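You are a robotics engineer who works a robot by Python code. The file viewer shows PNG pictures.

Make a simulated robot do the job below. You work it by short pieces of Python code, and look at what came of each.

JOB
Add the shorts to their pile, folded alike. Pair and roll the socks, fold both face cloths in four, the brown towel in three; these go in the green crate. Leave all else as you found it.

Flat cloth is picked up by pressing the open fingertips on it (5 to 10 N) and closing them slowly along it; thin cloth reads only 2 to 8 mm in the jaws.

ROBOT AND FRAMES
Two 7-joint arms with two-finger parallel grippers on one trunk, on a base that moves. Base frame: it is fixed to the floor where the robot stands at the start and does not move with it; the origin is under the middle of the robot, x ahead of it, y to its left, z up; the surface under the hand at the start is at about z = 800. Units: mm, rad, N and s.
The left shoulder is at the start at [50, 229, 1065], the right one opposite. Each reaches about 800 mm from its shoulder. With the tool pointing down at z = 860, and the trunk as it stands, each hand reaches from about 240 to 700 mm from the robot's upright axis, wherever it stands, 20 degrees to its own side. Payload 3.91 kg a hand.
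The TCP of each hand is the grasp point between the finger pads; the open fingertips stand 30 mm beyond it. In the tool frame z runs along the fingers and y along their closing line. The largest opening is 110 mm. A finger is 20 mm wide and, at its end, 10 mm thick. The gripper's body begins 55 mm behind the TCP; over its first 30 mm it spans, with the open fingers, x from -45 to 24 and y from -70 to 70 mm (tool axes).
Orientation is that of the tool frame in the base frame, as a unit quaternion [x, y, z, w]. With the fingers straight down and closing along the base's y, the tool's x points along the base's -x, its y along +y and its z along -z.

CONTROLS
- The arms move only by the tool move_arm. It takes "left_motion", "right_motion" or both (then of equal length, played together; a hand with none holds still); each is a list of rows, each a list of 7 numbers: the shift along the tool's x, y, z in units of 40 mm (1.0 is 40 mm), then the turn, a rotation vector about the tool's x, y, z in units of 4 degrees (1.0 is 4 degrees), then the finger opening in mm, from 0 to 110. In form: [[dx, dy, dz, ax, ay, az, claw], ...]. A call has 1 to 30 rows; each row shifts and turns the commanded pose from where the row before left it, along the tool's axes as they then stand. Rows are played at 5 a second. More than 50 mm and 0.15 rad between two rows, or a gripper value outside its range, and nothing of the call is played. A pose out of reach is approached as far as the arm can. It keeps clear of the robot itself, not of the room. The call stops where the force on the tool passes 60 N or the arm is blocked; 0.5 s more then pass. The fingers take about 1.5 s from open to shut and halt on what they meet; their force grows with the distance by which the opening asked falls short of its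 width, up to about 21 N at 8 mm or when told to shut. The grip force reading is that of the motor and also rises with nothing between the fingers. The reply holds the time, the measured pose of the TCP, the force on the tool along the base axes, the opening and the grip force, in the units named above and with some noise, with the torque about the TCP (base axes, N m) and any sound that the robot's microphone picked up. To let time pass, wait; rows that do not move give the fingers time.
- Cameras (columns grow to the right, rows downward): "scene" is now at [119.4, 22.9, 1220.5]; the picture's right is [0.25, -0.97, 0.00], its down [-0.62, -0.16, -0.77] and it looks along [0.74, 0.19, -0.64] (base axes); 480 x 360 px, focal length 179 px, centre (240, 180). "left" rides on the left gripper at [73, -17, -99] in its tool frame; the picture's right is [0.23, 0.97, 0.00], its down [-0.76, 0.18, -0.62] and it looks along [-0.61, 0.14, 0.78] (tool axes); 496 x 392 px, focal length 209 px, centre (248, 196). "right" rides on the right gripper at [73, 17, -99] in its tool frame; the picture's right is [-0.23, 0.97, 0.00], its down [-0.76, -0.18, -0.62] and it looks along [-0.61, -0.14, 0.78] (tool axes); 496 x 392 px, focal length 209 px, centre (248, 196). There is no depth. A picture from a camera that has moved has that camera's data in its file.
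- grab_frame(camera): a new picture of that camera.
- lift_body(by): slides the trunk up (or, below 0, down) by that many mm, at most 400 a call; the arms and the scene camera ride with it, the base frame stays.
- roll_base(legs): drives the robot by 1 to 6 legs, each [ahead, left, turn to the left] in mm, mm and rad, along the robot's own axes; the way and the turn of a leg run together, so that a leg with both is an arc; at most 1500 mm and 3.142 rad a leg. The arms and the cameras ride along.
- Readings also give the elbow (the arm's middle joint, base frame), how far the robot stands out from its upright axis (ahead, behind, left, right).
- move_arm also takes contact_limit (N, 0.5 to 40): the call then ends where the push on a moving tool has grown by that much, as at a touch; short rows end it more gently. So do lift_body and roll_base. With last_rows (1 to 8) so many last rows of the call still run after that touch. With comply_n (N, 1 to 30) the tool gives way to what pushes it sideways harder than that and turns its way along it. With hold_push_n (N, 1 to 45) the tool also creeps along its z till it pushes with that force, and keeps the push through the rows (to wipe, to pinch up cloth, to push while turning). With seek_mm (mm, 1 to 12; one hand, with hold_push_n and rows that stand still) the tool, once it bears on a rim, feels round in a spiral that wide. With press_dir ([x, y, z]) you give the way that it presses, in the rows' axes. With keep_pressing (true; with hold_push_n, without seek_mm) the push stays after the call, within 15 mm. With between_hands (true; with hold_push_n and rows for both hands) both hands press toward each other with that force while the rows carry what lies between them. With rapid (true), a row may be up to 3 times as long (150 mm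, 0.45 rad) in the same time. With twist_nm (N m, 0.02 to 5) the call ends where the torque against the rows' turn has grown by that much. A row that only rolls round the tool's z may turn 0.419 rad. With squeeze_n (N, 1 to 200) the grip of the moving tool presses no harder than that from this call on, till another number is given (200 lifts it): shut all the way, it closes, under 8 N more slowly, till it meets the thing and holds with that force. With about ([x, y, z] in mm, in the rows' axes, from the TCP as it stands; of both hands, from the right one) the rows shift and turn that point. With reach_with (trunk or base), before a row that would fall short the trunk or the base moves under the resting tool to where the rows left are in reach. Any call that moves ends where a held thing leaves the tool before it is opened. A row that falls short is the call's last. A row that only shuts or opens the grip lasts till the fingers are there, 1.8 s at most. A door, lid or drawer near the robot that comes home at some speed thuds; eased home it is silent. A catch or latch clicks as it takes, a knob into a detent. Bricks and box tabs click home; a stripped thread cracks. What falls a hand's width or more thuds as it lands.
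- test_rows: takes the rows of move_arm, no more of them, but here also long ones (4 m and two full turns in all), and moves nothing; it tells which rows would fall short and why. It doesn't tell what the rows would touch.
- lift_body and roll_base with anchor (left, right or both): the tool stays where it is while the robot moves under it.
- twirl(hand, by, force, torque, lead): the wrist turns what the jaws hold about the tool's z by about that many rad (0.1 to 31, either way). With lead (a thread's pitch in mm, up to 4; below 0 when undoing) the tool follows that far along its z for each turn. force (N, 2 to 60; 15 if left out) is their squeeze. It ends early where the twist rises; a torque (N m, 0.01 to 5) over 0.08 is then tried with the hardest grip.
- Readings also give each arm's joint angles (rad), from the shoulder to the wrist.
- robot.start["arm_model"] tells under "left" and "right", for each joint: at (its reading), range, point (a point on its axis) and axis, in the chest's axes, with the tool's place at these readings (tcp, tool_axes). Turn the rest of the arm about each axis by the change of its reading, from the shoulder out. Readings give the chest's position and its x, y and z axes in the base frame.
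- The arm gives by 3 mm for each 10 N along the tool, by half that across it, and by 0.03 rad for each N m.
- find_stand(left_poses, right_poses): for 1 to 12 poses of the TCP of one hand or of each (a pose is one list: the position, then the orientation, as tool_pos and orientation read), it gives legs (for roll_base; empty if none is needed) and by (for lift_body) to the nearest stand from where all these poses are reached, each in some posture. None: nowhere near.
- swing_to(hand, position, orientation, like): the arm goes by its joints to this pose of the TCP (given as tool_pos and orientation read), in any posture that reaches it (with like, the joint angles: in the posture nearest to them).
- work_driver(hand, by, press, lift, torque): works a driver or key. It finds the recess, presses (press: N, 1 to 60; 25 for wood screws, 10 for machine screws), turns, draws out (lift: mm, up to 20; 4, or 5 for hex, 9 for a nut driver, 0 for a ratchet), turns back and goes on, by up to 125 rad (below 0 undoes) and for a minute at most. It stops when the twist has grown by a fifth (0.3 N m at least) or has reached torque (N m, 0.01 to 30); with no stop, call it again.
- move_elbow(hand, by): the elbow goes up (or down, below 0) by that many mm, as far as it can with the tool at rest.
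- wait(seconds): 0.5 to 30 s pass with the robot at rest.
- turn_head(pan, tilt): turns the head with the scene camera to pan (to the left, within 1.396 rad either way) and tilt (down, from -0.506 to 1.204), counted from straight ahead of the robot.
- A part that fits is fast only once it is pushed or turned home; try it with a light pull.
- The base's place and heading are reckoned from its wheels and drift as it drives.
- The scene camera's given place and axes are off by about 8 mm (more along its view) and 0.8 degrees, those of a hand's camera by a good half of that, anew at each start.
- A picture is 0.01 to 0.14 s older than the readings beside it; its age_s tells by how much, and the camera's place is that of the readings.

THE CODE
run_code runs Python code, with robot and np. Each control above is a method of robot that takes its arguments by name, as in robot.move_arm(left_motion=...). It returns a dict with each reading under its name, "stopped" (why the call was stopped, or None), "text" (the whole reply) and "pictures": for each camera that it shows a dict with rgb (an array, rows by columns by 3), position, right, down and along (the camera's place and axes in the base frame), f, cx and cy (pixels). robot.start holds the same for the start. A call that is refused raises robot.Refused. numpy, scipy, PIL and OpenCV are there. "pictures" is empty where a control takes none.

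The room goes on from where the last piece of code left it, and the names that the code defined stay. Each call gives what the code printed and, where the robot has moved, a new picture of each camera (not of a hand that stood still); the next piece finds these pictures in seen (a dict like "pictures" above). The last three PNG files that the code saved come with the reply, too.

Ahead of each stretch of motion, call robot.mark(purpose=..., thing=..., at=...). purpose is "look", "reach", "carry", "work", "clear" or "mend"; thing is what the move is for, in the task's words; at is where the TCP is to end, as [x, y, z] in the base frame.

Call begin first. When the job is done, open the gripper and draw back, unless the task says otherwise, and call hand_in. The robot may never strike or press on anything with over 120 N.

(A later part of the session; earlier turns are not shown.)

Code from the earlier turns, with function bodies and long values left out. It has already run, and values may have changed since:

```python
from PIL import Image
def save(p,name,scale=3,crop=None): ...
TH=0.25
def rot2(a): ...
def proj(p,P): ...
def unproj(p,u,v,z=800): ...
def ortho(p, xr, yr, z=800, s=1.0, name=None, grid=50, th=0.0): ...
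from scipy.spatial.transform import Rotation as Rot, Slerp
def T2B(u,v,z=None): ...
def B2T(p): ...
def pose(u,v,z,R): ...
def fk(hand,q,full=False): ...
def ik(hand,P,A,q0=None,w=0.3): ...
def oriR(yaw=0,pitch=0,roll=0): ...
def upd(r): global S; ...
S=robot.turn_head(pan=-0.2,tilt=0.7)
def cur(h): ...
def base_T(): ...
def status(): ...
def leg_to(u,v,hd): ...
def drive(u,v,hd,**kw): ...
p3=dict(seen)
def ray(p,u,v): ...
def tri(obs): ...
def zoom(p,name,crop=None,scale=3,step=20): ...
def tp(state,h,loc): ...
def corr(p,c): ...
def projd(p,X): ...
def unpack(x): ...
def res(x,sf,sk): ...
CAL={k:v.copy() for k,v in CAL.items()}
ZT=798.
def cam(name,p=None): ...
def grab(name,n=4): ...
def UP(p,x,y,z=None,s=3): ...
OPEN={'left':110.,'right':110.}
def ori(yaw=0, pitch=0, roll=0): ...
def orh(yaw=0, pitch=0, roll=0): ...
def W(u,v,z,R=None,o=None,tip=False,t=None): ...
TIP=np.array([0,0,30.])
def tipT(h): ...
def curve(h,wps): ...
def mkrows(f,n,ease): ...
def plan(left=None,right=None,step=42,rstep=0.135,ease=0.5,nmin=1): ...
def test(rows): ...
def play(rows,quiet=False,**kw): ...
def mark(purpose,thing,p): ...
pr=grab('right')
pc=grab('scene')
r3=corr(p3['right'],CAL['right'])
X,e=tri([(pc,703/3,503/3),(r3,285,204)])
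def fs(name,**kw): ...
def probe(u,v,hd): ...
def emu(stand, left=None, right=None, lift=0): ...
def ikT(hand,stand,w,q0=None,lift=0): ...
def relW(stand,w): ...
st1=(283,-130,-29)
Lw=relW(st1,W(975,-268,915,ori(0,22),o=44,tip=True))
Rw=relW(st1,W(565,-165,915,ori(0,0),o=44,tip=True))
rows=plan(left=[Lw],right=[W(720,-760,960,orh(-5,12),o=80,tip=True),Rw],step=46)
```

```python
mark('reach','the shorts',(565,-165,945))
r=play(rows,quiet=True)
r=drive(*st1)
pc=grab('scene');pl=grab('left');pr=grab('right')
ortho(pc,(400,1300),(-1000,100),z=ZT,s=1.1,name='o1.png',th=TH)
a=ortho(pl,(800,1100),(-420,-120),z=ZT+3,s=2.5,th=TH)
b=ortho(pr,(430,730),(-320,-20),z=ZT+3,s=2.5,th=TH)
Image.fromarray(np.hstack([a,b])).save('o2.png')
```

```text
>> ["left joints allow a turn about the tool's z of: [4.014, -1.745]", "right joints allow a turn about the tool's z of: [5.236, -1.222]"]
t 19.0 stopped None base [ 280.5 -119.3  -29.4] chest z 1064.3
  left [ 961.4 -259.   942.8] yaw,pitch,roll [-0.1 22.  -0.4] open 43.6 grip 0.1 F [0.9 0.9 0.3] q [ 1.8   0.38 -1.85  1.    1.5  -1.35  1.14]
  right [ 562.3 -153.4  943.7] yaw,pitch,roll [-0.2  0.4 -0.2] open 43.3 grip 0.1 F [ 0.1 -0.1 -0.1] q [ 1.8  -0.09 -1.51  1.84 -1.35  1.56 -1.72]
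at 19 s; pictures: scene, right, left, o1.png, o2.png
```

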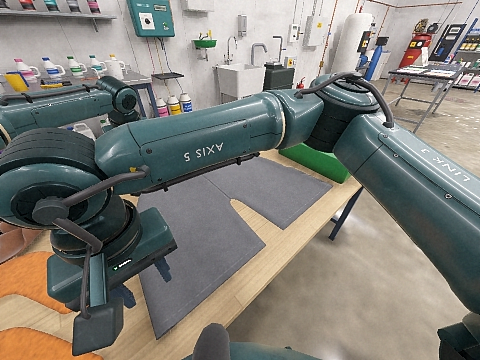

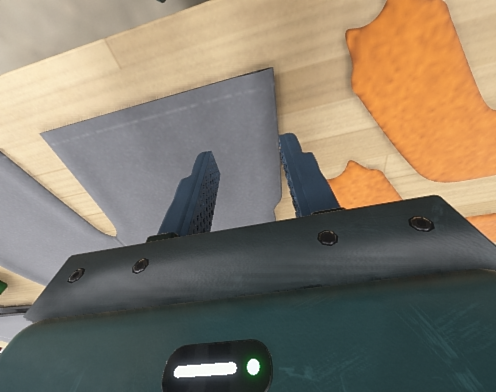

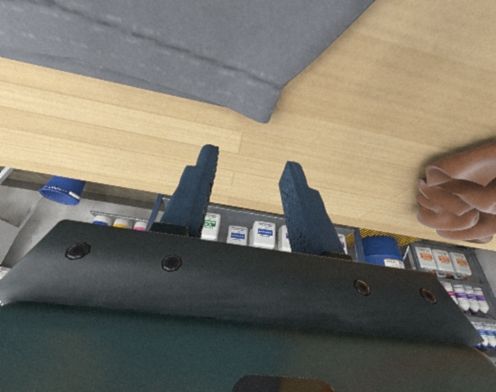

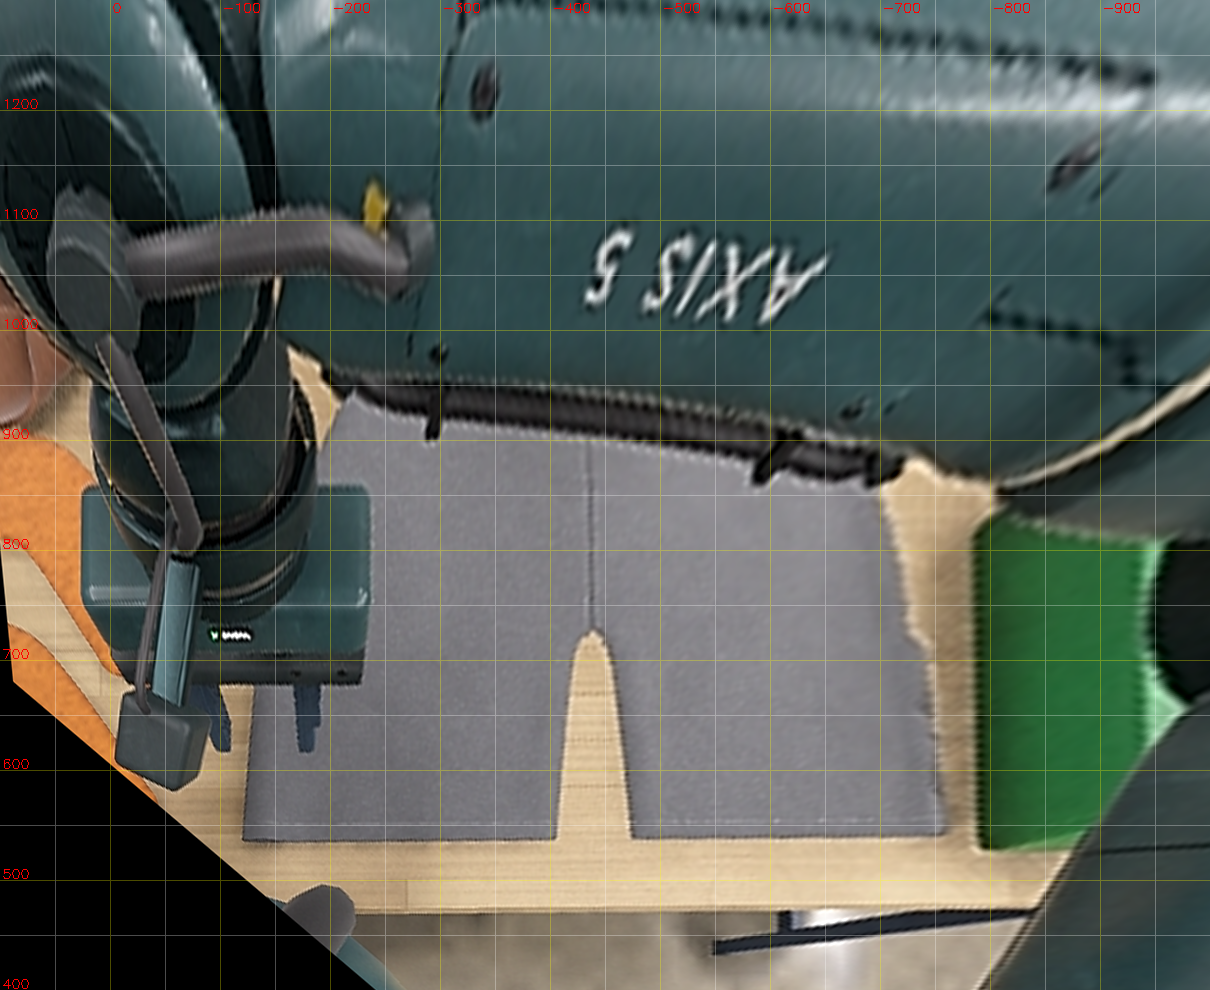

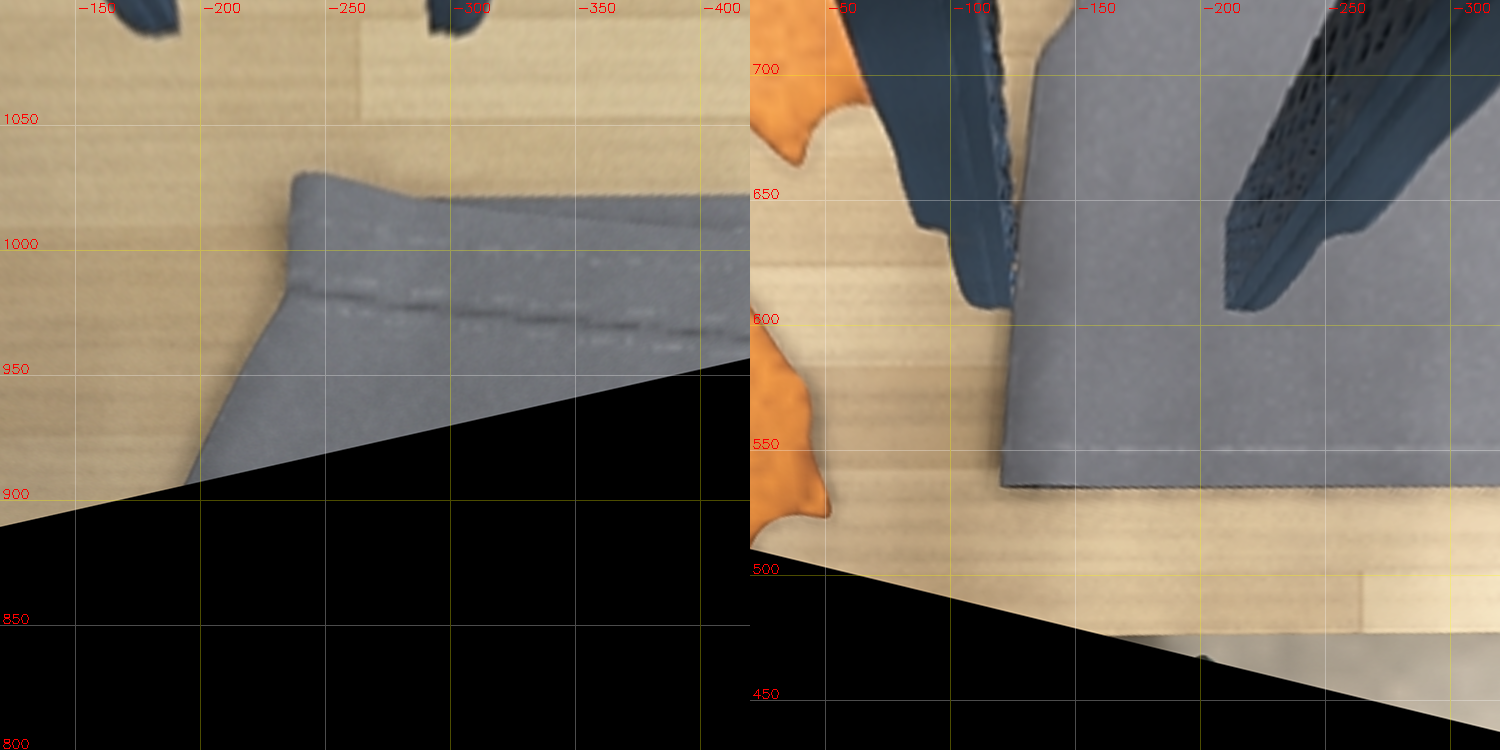

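```python
rows=plan(left=[W(1003,-253,ZT+22,ori(0,25),tip=True)],right=[W(562,-140,ZT+16,ori(0,0),tip=True)],step=30)
test(rows)
mark('reach','the shorts',(562,-140,ZT+32))
r=play(rows)
def down_dir(h): return [float(x) for x in cur(h)[1].inv().apply([0,0,-1])]
def still(h,n,o=None): return [[0,0,0,0,0,0,OPEN[h] if o is None else o] for i in range(n)]
r=play({'right':still('right',7)},hold_push_n=7)
print(tipT('right'))
pr=grab('right');pl=grab('left')
Image.fromarray(np.hstack([zoom(pl,None,(100,40,400,260),2.5),zoom(pr,None,(100,40,400,260),2.5)])).save('a.png')
```

```text
5 rows: every row is in reach
>> ["left joints allow a turn about the tool's z of: [4.014, -1.92]", "right joints allow a turn about the tool's z of: [4.712, -1.222]"]
t 20.5 stopped None base [ 280.5 -119.2  -29.4] chest z 1064.7
  left [ 990.5 -253.   847.1] yaw,pitch,roll [ 0.2 25.2  0. ] open 43.6 grip 0.1 F [0.8 1.4 0. ] q [ 1.63  0.35 -1.91  0.89  1.41 -1.16  1.15]
  right [ 562.3 -140.3  843.7] yaw,pitch,roll [-0.2 -0.1  0. ] open 43.3 grip 0.0 F [0.  0.1 0. ] q [ 1.64 -0.15 -1.71  1.83 -1.54  1.4  -1.68]
>> ["right joints allow a turn about the tool's z of: [4.712, -1.222]"]
t 22.3 stopped None base [ 280.5 -119.2  -29.4] chest z 1064.8
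  left [ 990.4 -252.9  847.2] yaw,pitch,roll [ 0.2 25.2  0. ] open 43.6 grip 0.1 F [0.8 1.4 0.1] q [ 1.63  0.35 -1.91  0.89  1.41 -1.16  1.15]
  right [ 561.9 -140.2  829.6] yaw,pitch,roll [-0.2 -0.  -0.2] open 43.3 grip 0.0 F [-0.6 -0.3  8.5] q [ 1.62 -0.16 -1.74  1.82 -1.57  1.39 -1.68]
[ 561.87371409 -140.2901997   799.60024019]
at 22 s; pictures: scene, right, left, a.png
```

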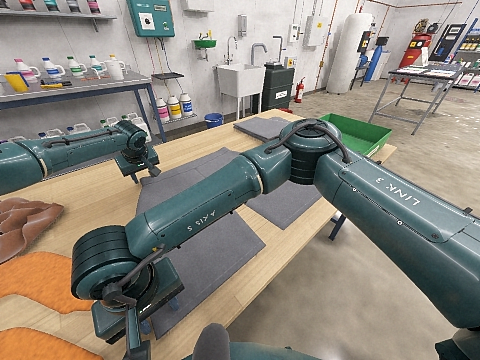

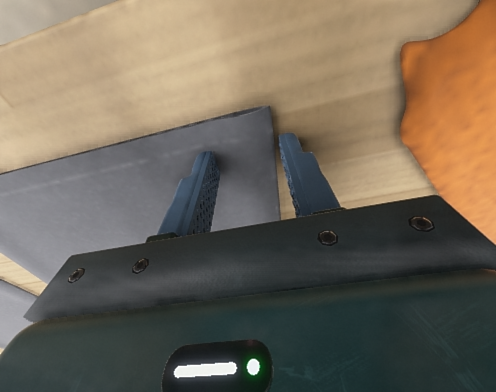

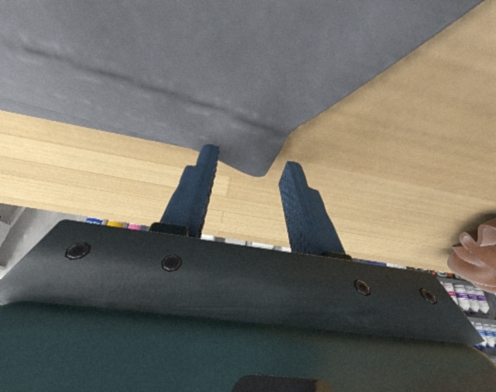

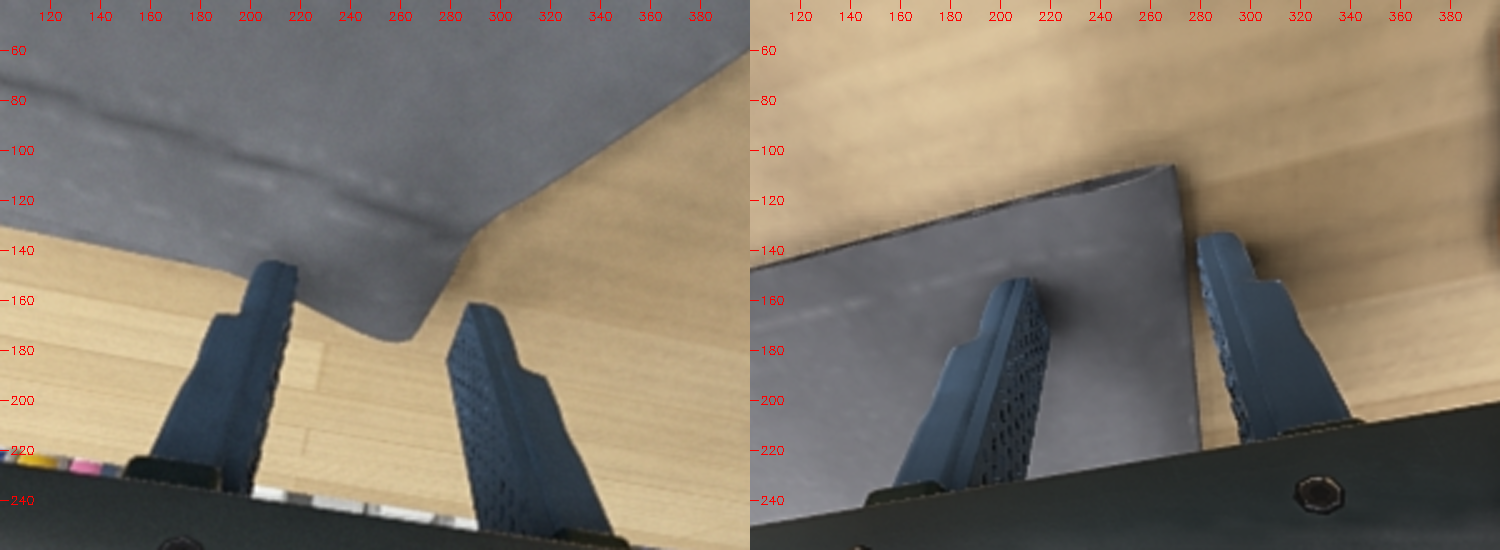

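```python
def closing(h,step=4.,pre=0):
    o=OPEN[h]; rows=still(h,pre)
    while o-step>11: o-=step; rows.append([0,0,0,0,0,0,float(o)])
    rows+=[[0,0,0,0,0,0,6.],[0,0,0,0,0,0,0.],[0,0,0,0,0,0,0.]]
    return rows
def hands(name='a.png',crop=(100,20,400,260),s=2.5):
    global pl,pr
    pr=grab('right');pl=grab('left')
    Image.fromarray(np.hstack([zoom(pl,None,crop,s),zoom(pr,None,crop,s)])).save(name)
mark('reach','the shorts',(562,-140,830))
r=play({'right':closing('right')},hold_push_n=7)
mark('reach','the shorts',(990,-253,830))
r=play({'left':still('left',7)},hold_push_n=7,press_dir=down_dir('left'))
print(tipT('left'))
hands()
```

```text
>> ["right joints allow a turn about the tool's z of: [4.712, -1.222]"]
t 31.1 stopped None base [ 280.5 -119.2  -29.4] chest z 1064.8
  left [ 990.4 -253.1  847.3] yaw,pitch,roll [ 0.2 25.2  0. ] open 43.6 grip 0.0 F [ 0.8  1.4 -0.2] q [ 1.63  0.35 -1.91  0.89  1.41 -1.16  1.15]
  right [ 562.4 -140.9  830.2] yaw,pitch,roll [-0.1  0.2 -0. ] open 7.5 grip 4.3 F [ 1.1 -2.   7.4] q [ 1.62 -0.16 -1.74  1.82 -1.57  1.38 -1.68]
>> ["left joints allow a turn about the tool's z of: [4.014, -1.92]"]
t 32.7 stopped None base [ 280.5 -119.2  -29.4] chest z 1064.8
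  left [ 990.3 -253.1  835.2] yaw,pitch,roll [ 0.3 25.3 -0.3] open 43.3 grip 0.0 F [0.1 2.4 7.5] q [ 1.61  0.35 -1.9   0.89  1.39 -1.13  1.16]
  right [ 562.2 -140.8  830.2] yaw,pitch,roll [-0.1  0.3 -0. ] open 7.5 grip 3.9 F [ 1.6 -2.3  7.6] q [ 1.62 -0.16 -1.74  1.82 -1.57  1.38 -1.68]
[1003.11043642 -253.23151526  808.08455772]
at 33 s; pictures: scene, right, left, a.png
```

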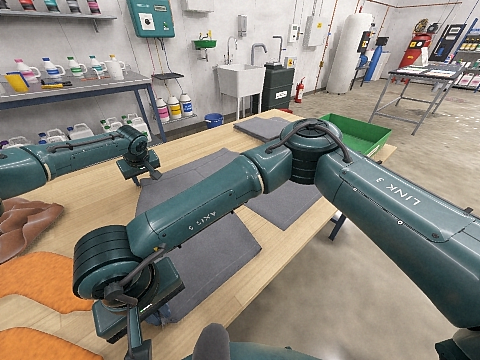

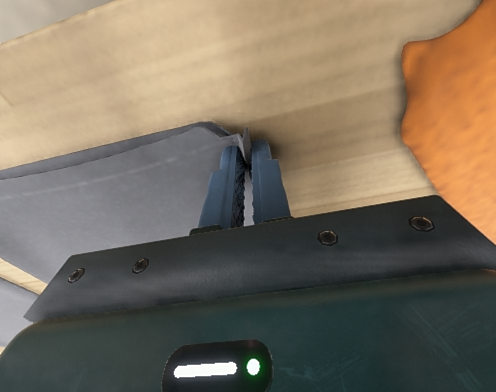

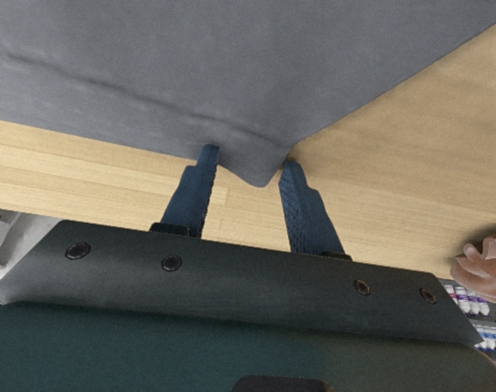

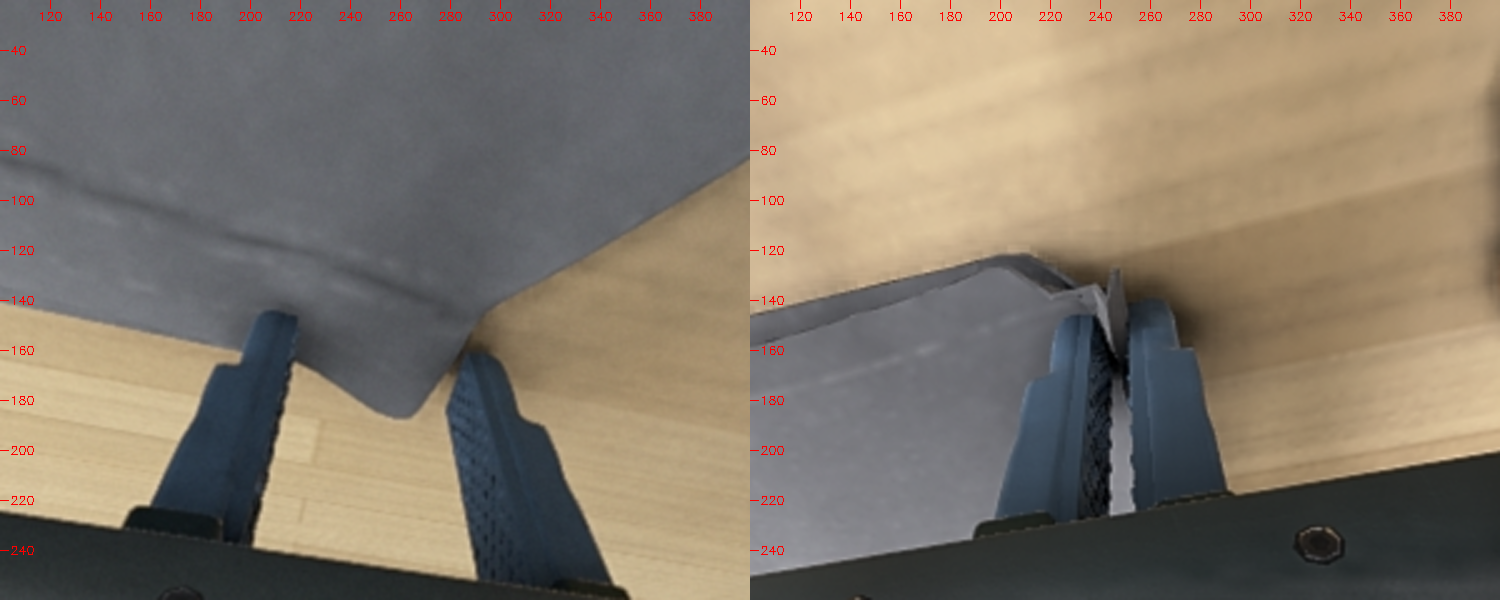

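```python
r=play({'left':closing('left',step=5.5)},hold_push_n=7,press_dir=down_dir('left'))
hands()
pc=grab('scene'); ortho(pc,(400,1300),(-1000,100),z=ZT,s=1.1,name='o1.png',th=TH)
```

```text
>> ["left joints allow a turn about the tool's z of: [4.014, -1.92]"]
t 35.9 stopped None base [ 280.5 -119.2  -29.4] chest z 1064.7
  left [ 989.2 -255.   835.7] yaw,pitch,roll [-0.2 25.5 -0.7] open 8.8 grip 16.7 F [-0.1 -0.6  7.1] q [ 1.61  0.35 -1.9   0.89  1.39 -1.13  1.16]
  right [ 562.2 -140.8  830.2] yaw,pitch,roll [-0.1  0.2 -0. ] open 7.5 grip 4.4 F [ 1.5 -1.7  7.2] q [ 1.62 -0.16 -1.74  1.82 -1.57  1.38 -1.68]
at 36 s; pictures: scene, left, a.png, o1.png
```

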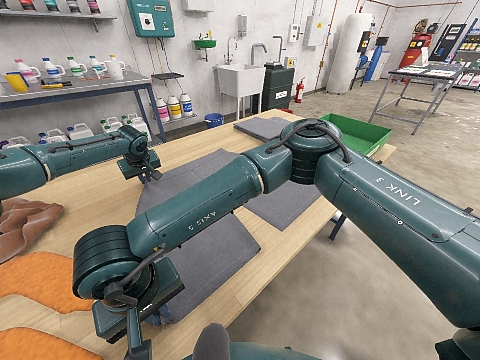

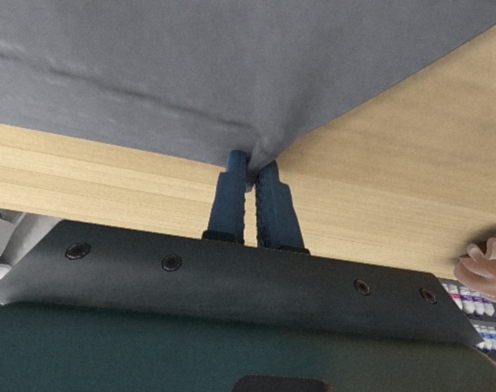

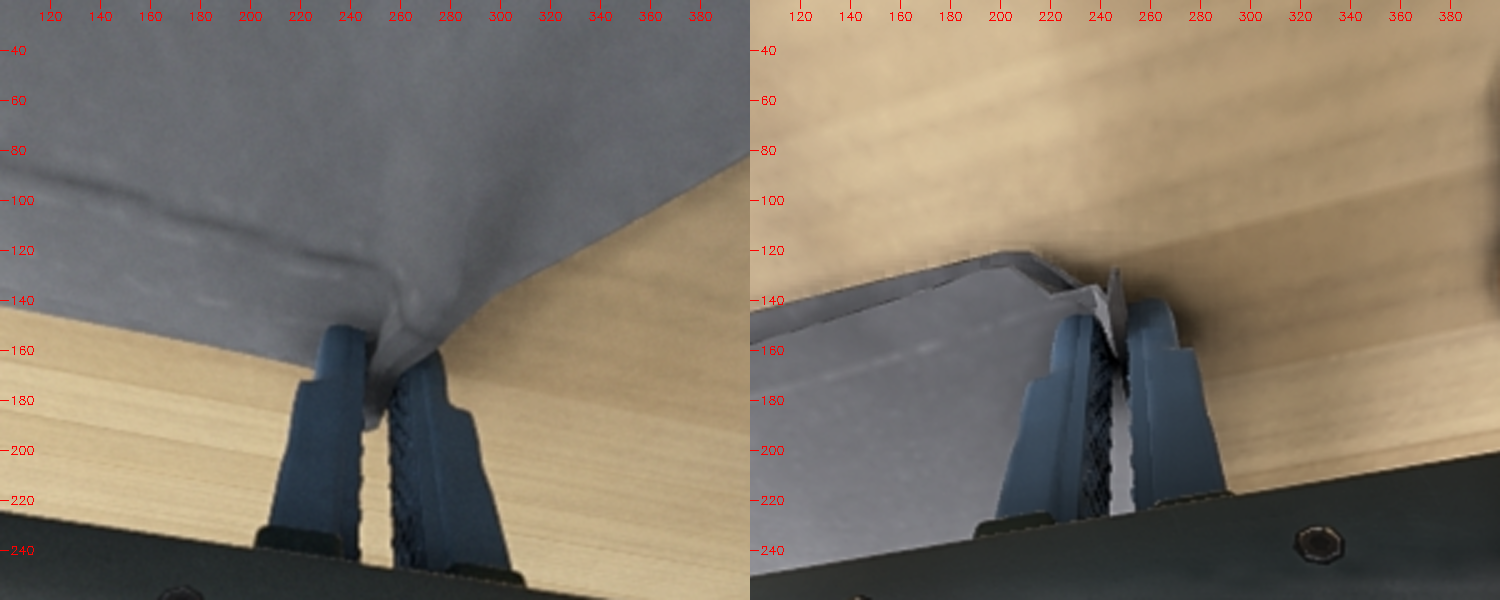

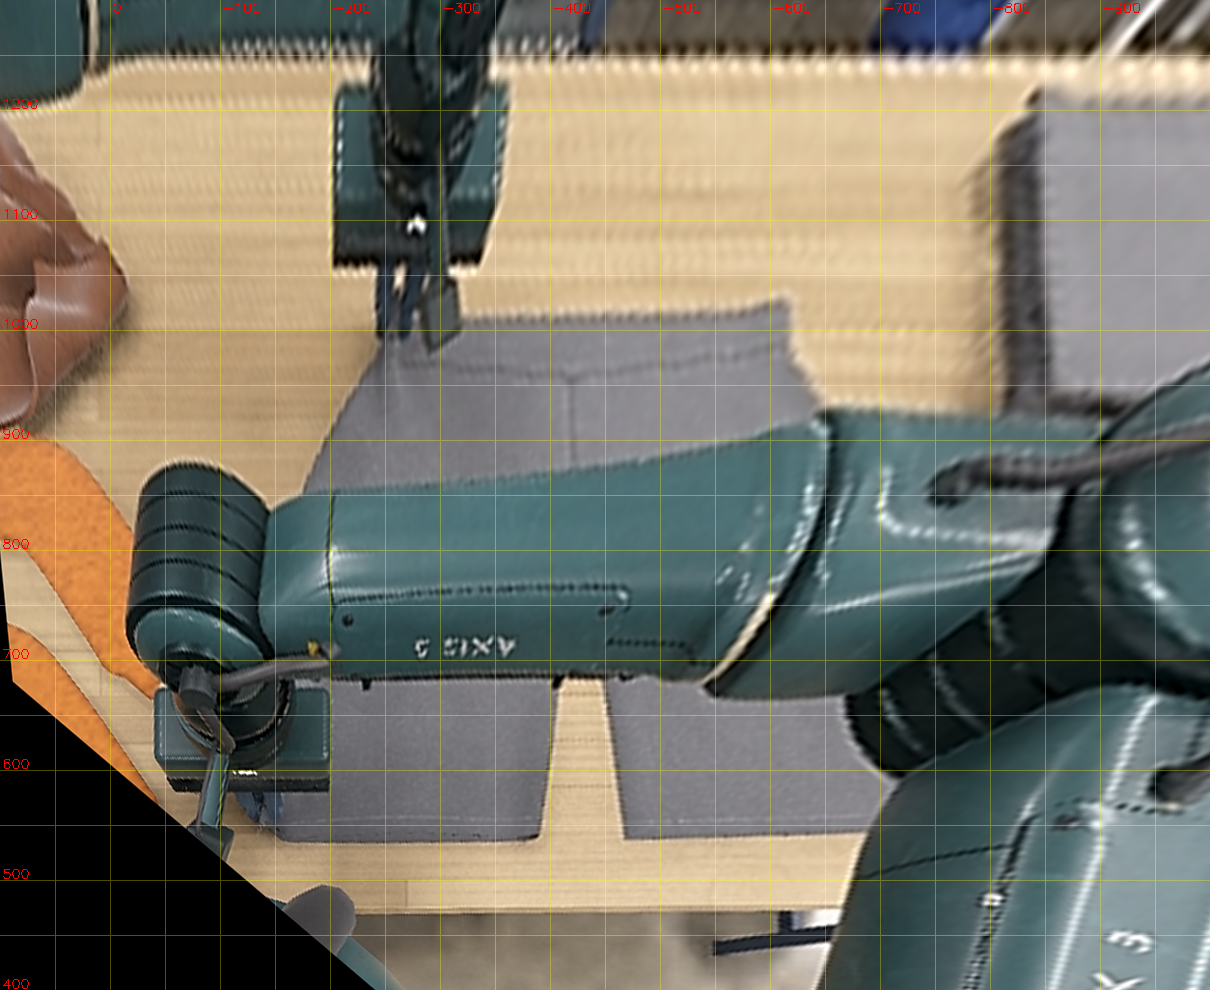

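```python
rows=plan(left=[W(1000,-262,ZT+45,ori(0,27),tip=True,t=0.4),W(996,-287,ZT+87,ori(0,30),tip=True,t=1)],
          right=[W(564,-175,ZT+110,tip=True,t=0.4),W(568,-297,ZT+240,ori(0,0),tip=True,t=1)],step=28)
test(rows)
mark('work','the shorts',(568,-297,ZT+270))
r=play(rows)
hands()
pc=grab('scene'); save(pc,'s.png',3)
```

```text
14 rows: every row is in reach
>> ["left joints allow a turn about the tool's z of: [4.189, -1.745]", "right joints allow a turn about the tool's z of: [5.934, -1.047]"]
t 39.1 stopped None base [ 280.5 -119.2  -29.4] chest z 1063.9
  left [ 983.2 -285.8  905.8] yaw,pitch,roll [ 0.1 29.5  0.5] open 8.6 grip 16.4 F [ 0.2  1.  -0.1] q [ 1.71  0.27 -1.87  0.88  1.36 -1.25  1.19]
  right [ 568.9 -296.9 1065. ] yaw,pitch,roll [-0.1  0.2 -0. ] open 2.6 grip 20.7 F [ 1.7  0.4 -1.2] q [ 1.97  0.32 -1.37  1.82 -1.11  1.77 -2.06]
at 40 s; pictures: scene, right, left, a.png, s.png
```

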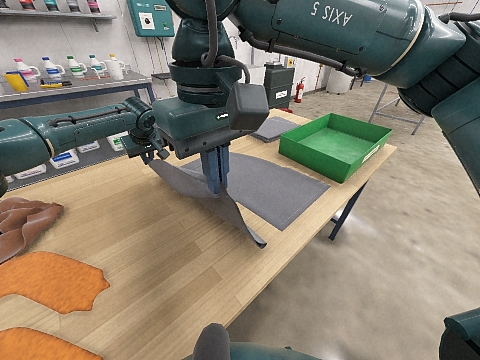

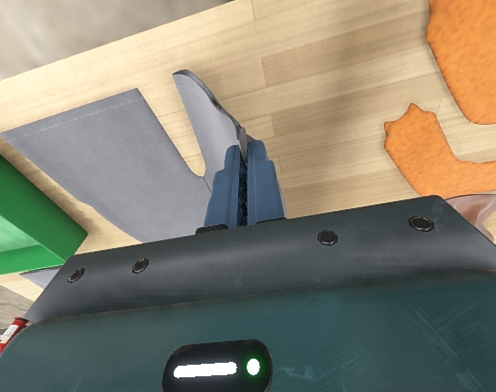

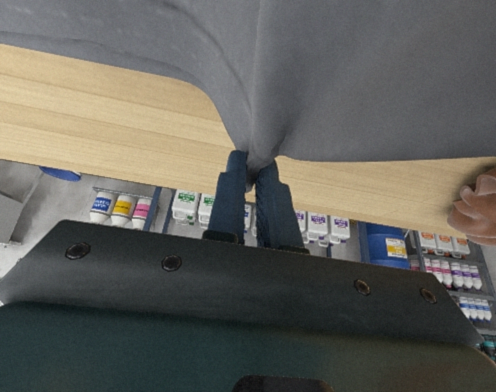

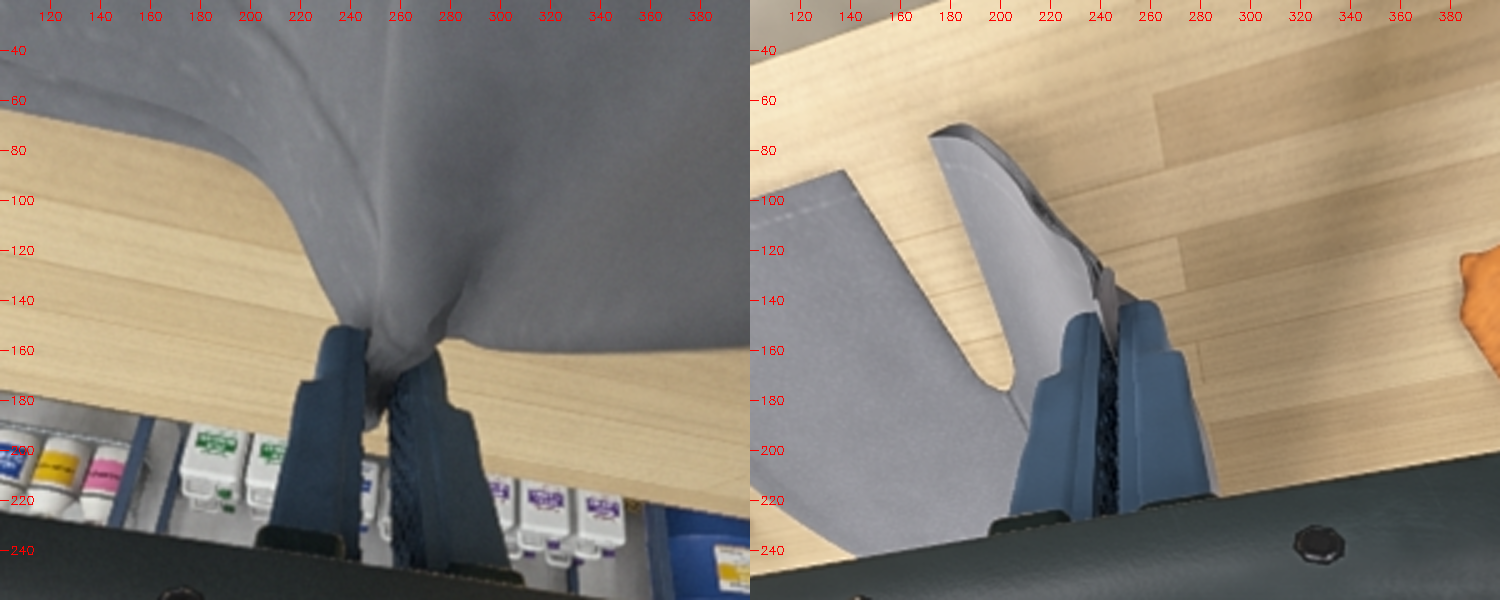

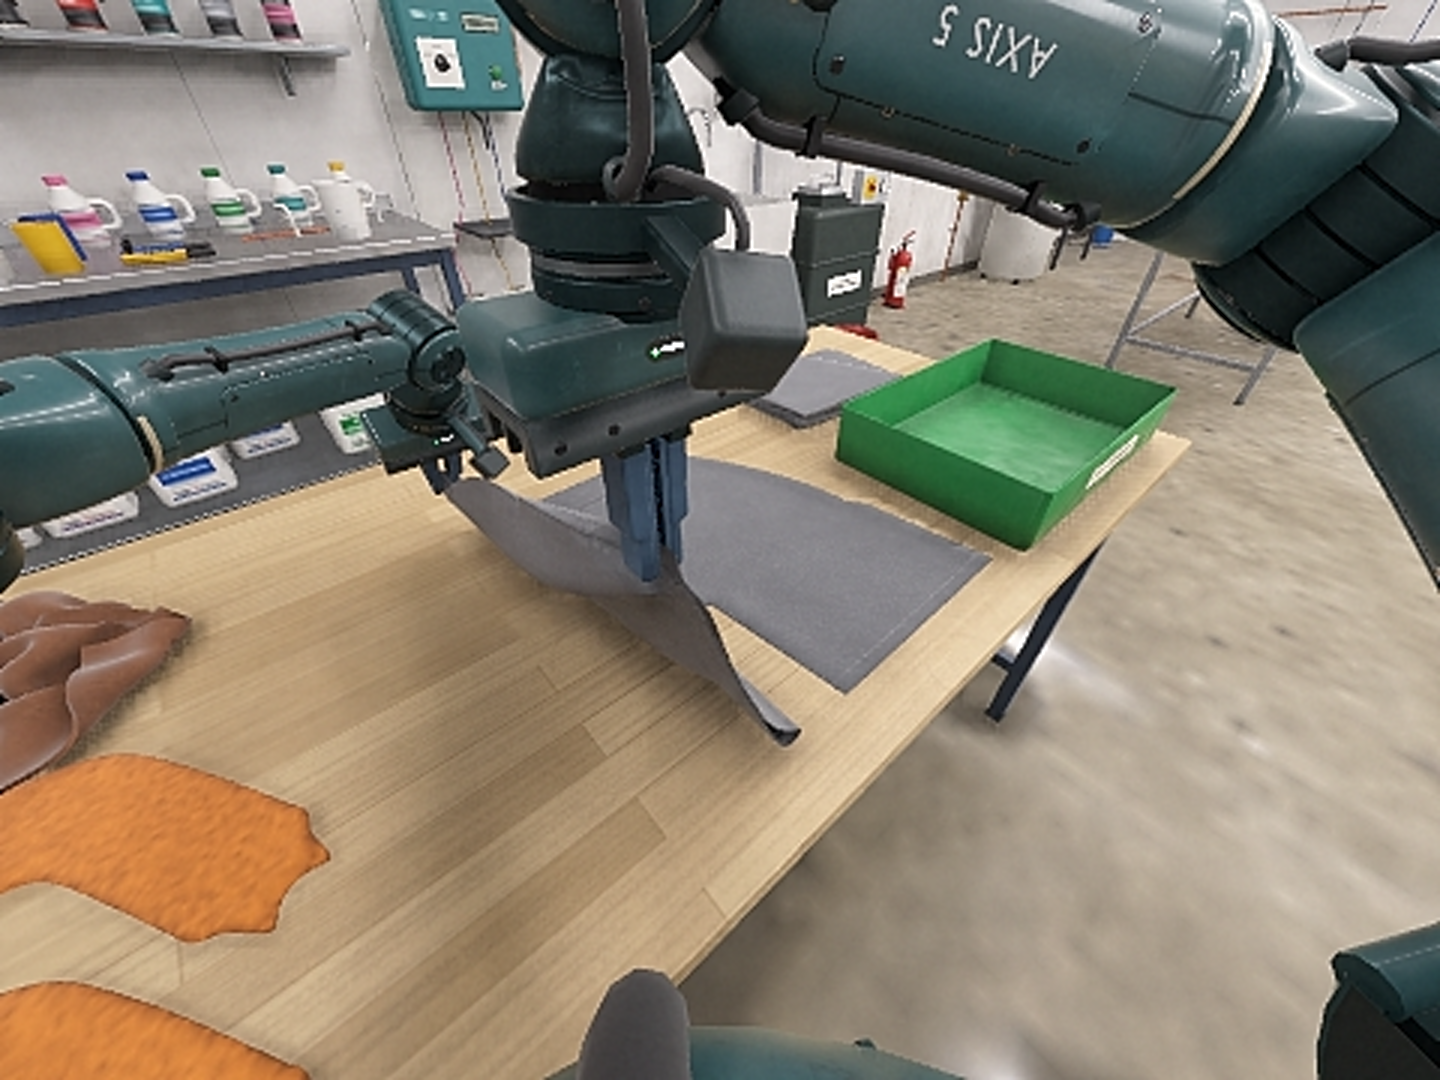

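```python
mark('work','the shorts',(568,-552,ZT+270))
b=base_T(); r=drive(b[0]+2,b[1]-255,b[2])
hands()
pc=grab('scene'); save(pc,'s.png',3); ortho(pc,(400,1300),(-1000,-100),z=ZT,s=1.1,name='o1.png',th=TH)
```

```text
t 42.2 stopped None base [ 287.3 -369.3  -29.3] chest z 1063.8
  left [ 989.3 -538.5  906.1] yaw,pitch,roll [ 0.1 29.5  0.4] open 8.8 grip 15.8 F [0.1 0.8 0.3] q [ 1.71  0.27 -1.87  0.88  1.36 -1.25  1.19]
  right [ 575.2 -548.  1065. ] yaw,pitch,roll [-0.2 -0.1  0.2] open 2.6 grip 20.7 F [ 1.6  0.2 -1. ] q [ 1.97  0.32 -1.37  1.82 -1.11  1.78 -2.07]
at 43 s; pictures: scene, right, left, a.png, s.png, o1.png
```

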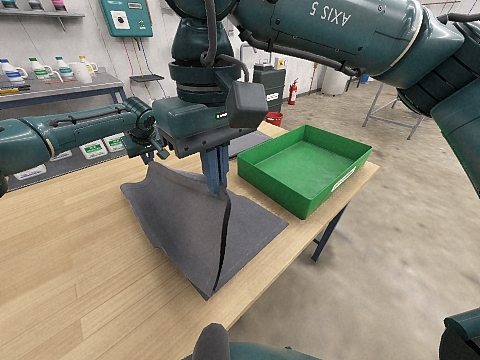

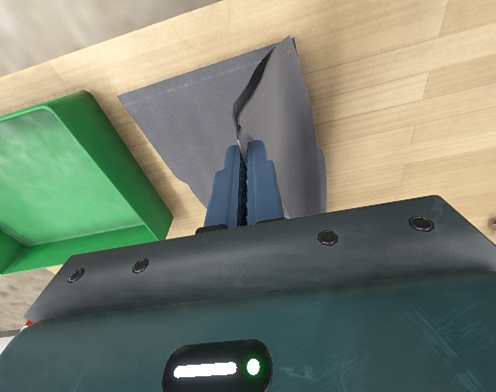

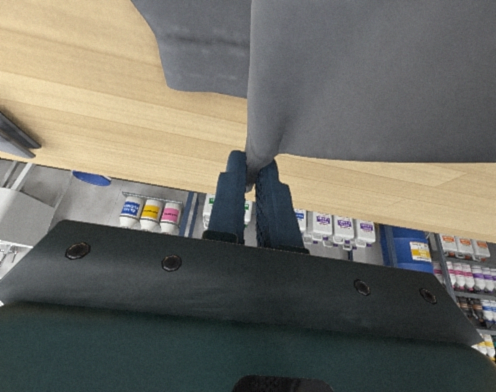

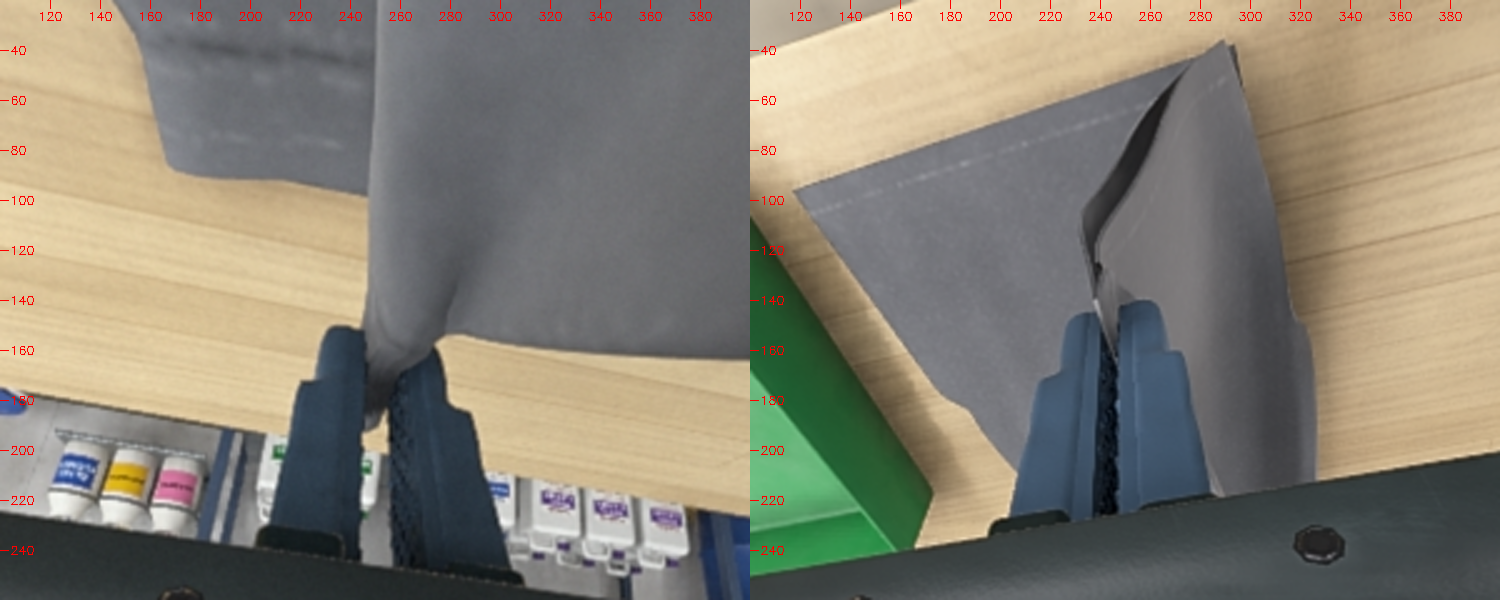

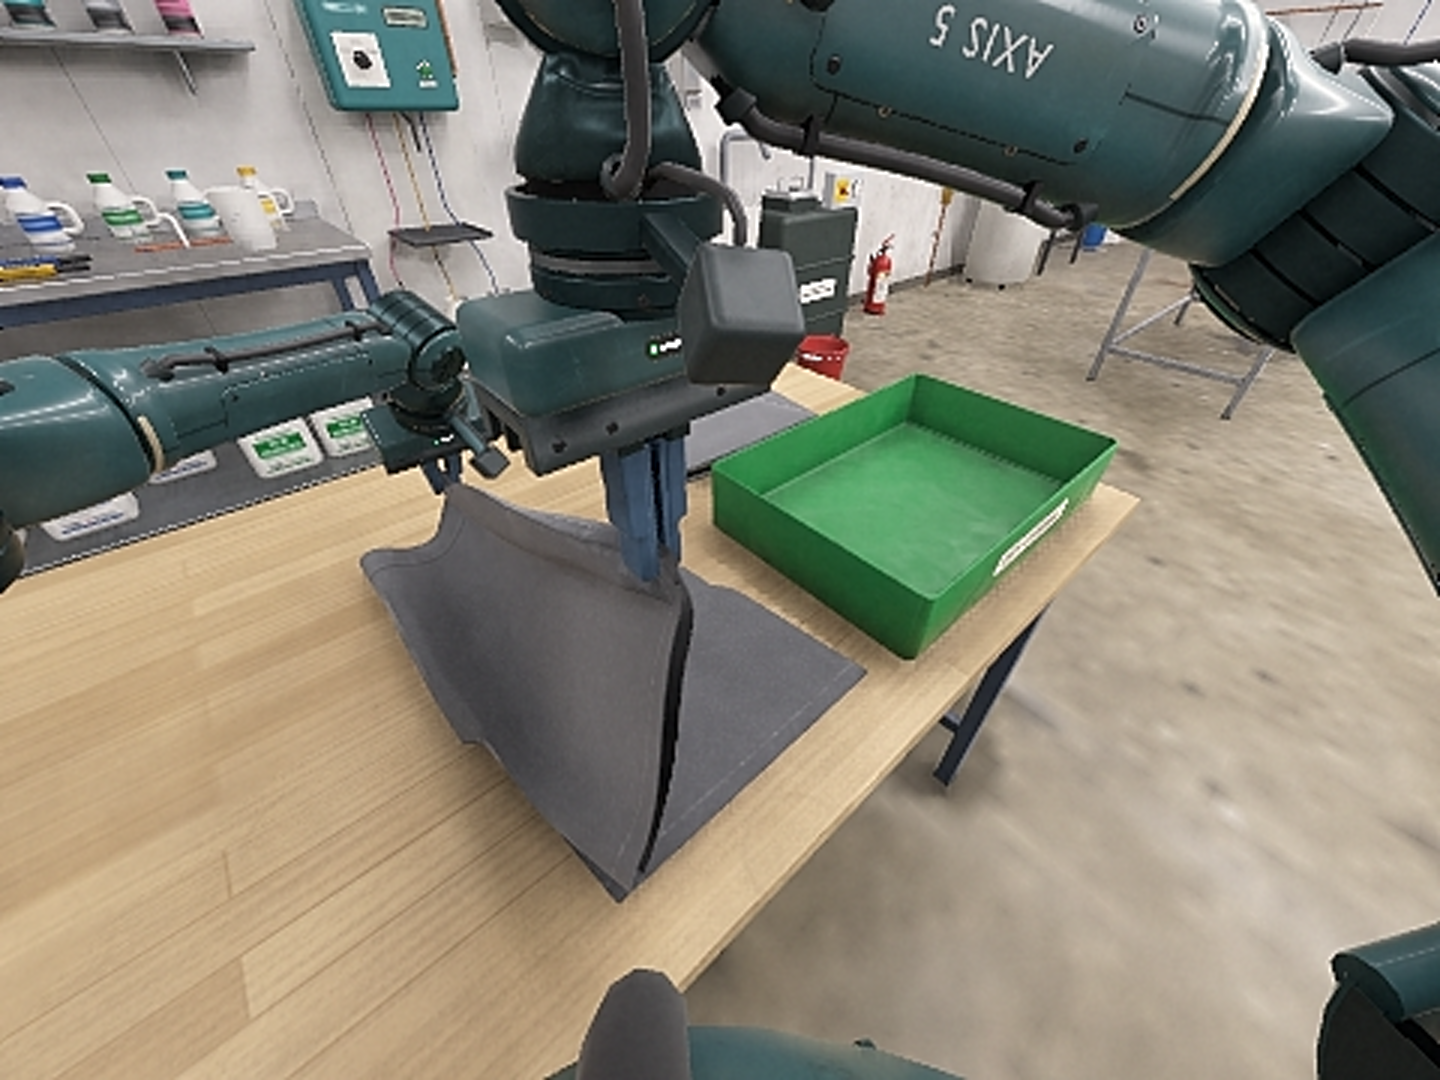

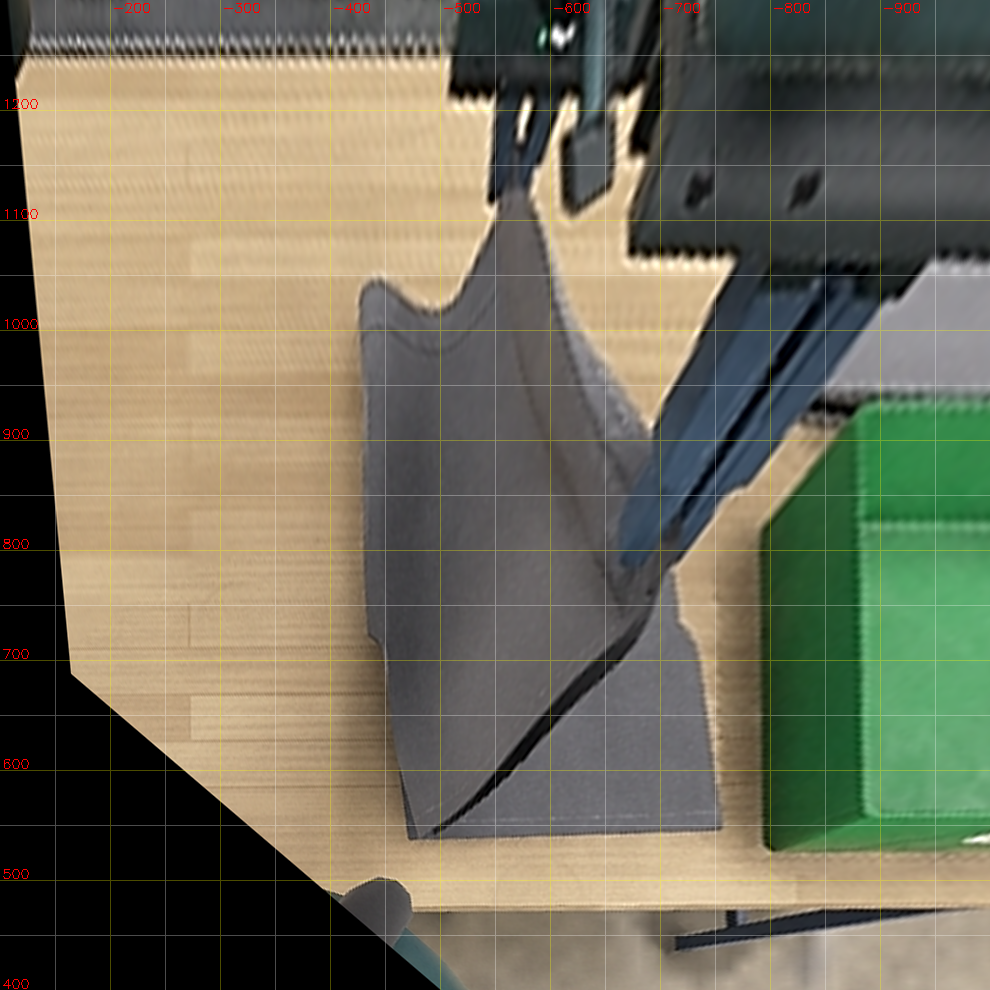

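```python
print('waist right corner',UP(pl,168,88,ZT+6,1),'hem',UP(pr,118,96,ZT+3,1))
rows=plan(left=[W(1003,-562,ZT+66,ori(0,30),tip=True,t=0.45),W(1003,-582,ZT+42,tip=True,t=0.8),W(1003,-590,ZT+26,tip=True,t=1)],
          right=[W(574,-642,ZT+168,ori(0,0),tip=True,t=0.45),W(573,-704,ZT+75,tip=True,t=0.8),W(573,-722,ZT+22,tip=True,t=1)],step=24)
test(rows)
mark('work','the shorts',(573,-722,ZT+52))
r=play(rows)
hands(crop=(0,0,496,260),s=1.55)
pc=grab('scene'); ortho(pc,(400,1300),(-1000,-100),z=ZT+8,s=1.1,name='o1.png',th=TH)
```

```text
waist right corner [1028.8 -614.8  804. ] hem [ 547.8 -748.5  801. ]
18 rows: every row is in reach
>> ["left joints allow a turn about the tool's z of: [4.014, -1.92]", "right joints allow a turn about the tool's z of: [5.411, -0.349]"]
t 46.9 stopped None base [ 287.3 -369.7  -29.3] chest z 1063.7
  left [ 987.6 -590.   850.1] yaw,pitch,roll [ 0.2 29.9  0.1] open 8.8 grip 16.7 F [0.8 1.1 0.3] q [ 1.56  0.03 -1.84  0.5   1.33 -1.16  1.11]
  right [ 573.2 -722.2  850.5] yaw,pitch,roll [-0.1 -0.2 -0.3] open 2.6 grip 20.5 F [0.9 0.3 0.2] q [ 1.54  0.78 -1.61  1.94 -1.61  1.52 -2.49]
at 47 s; pictures: scene, right, left, a.png, o1.png
```

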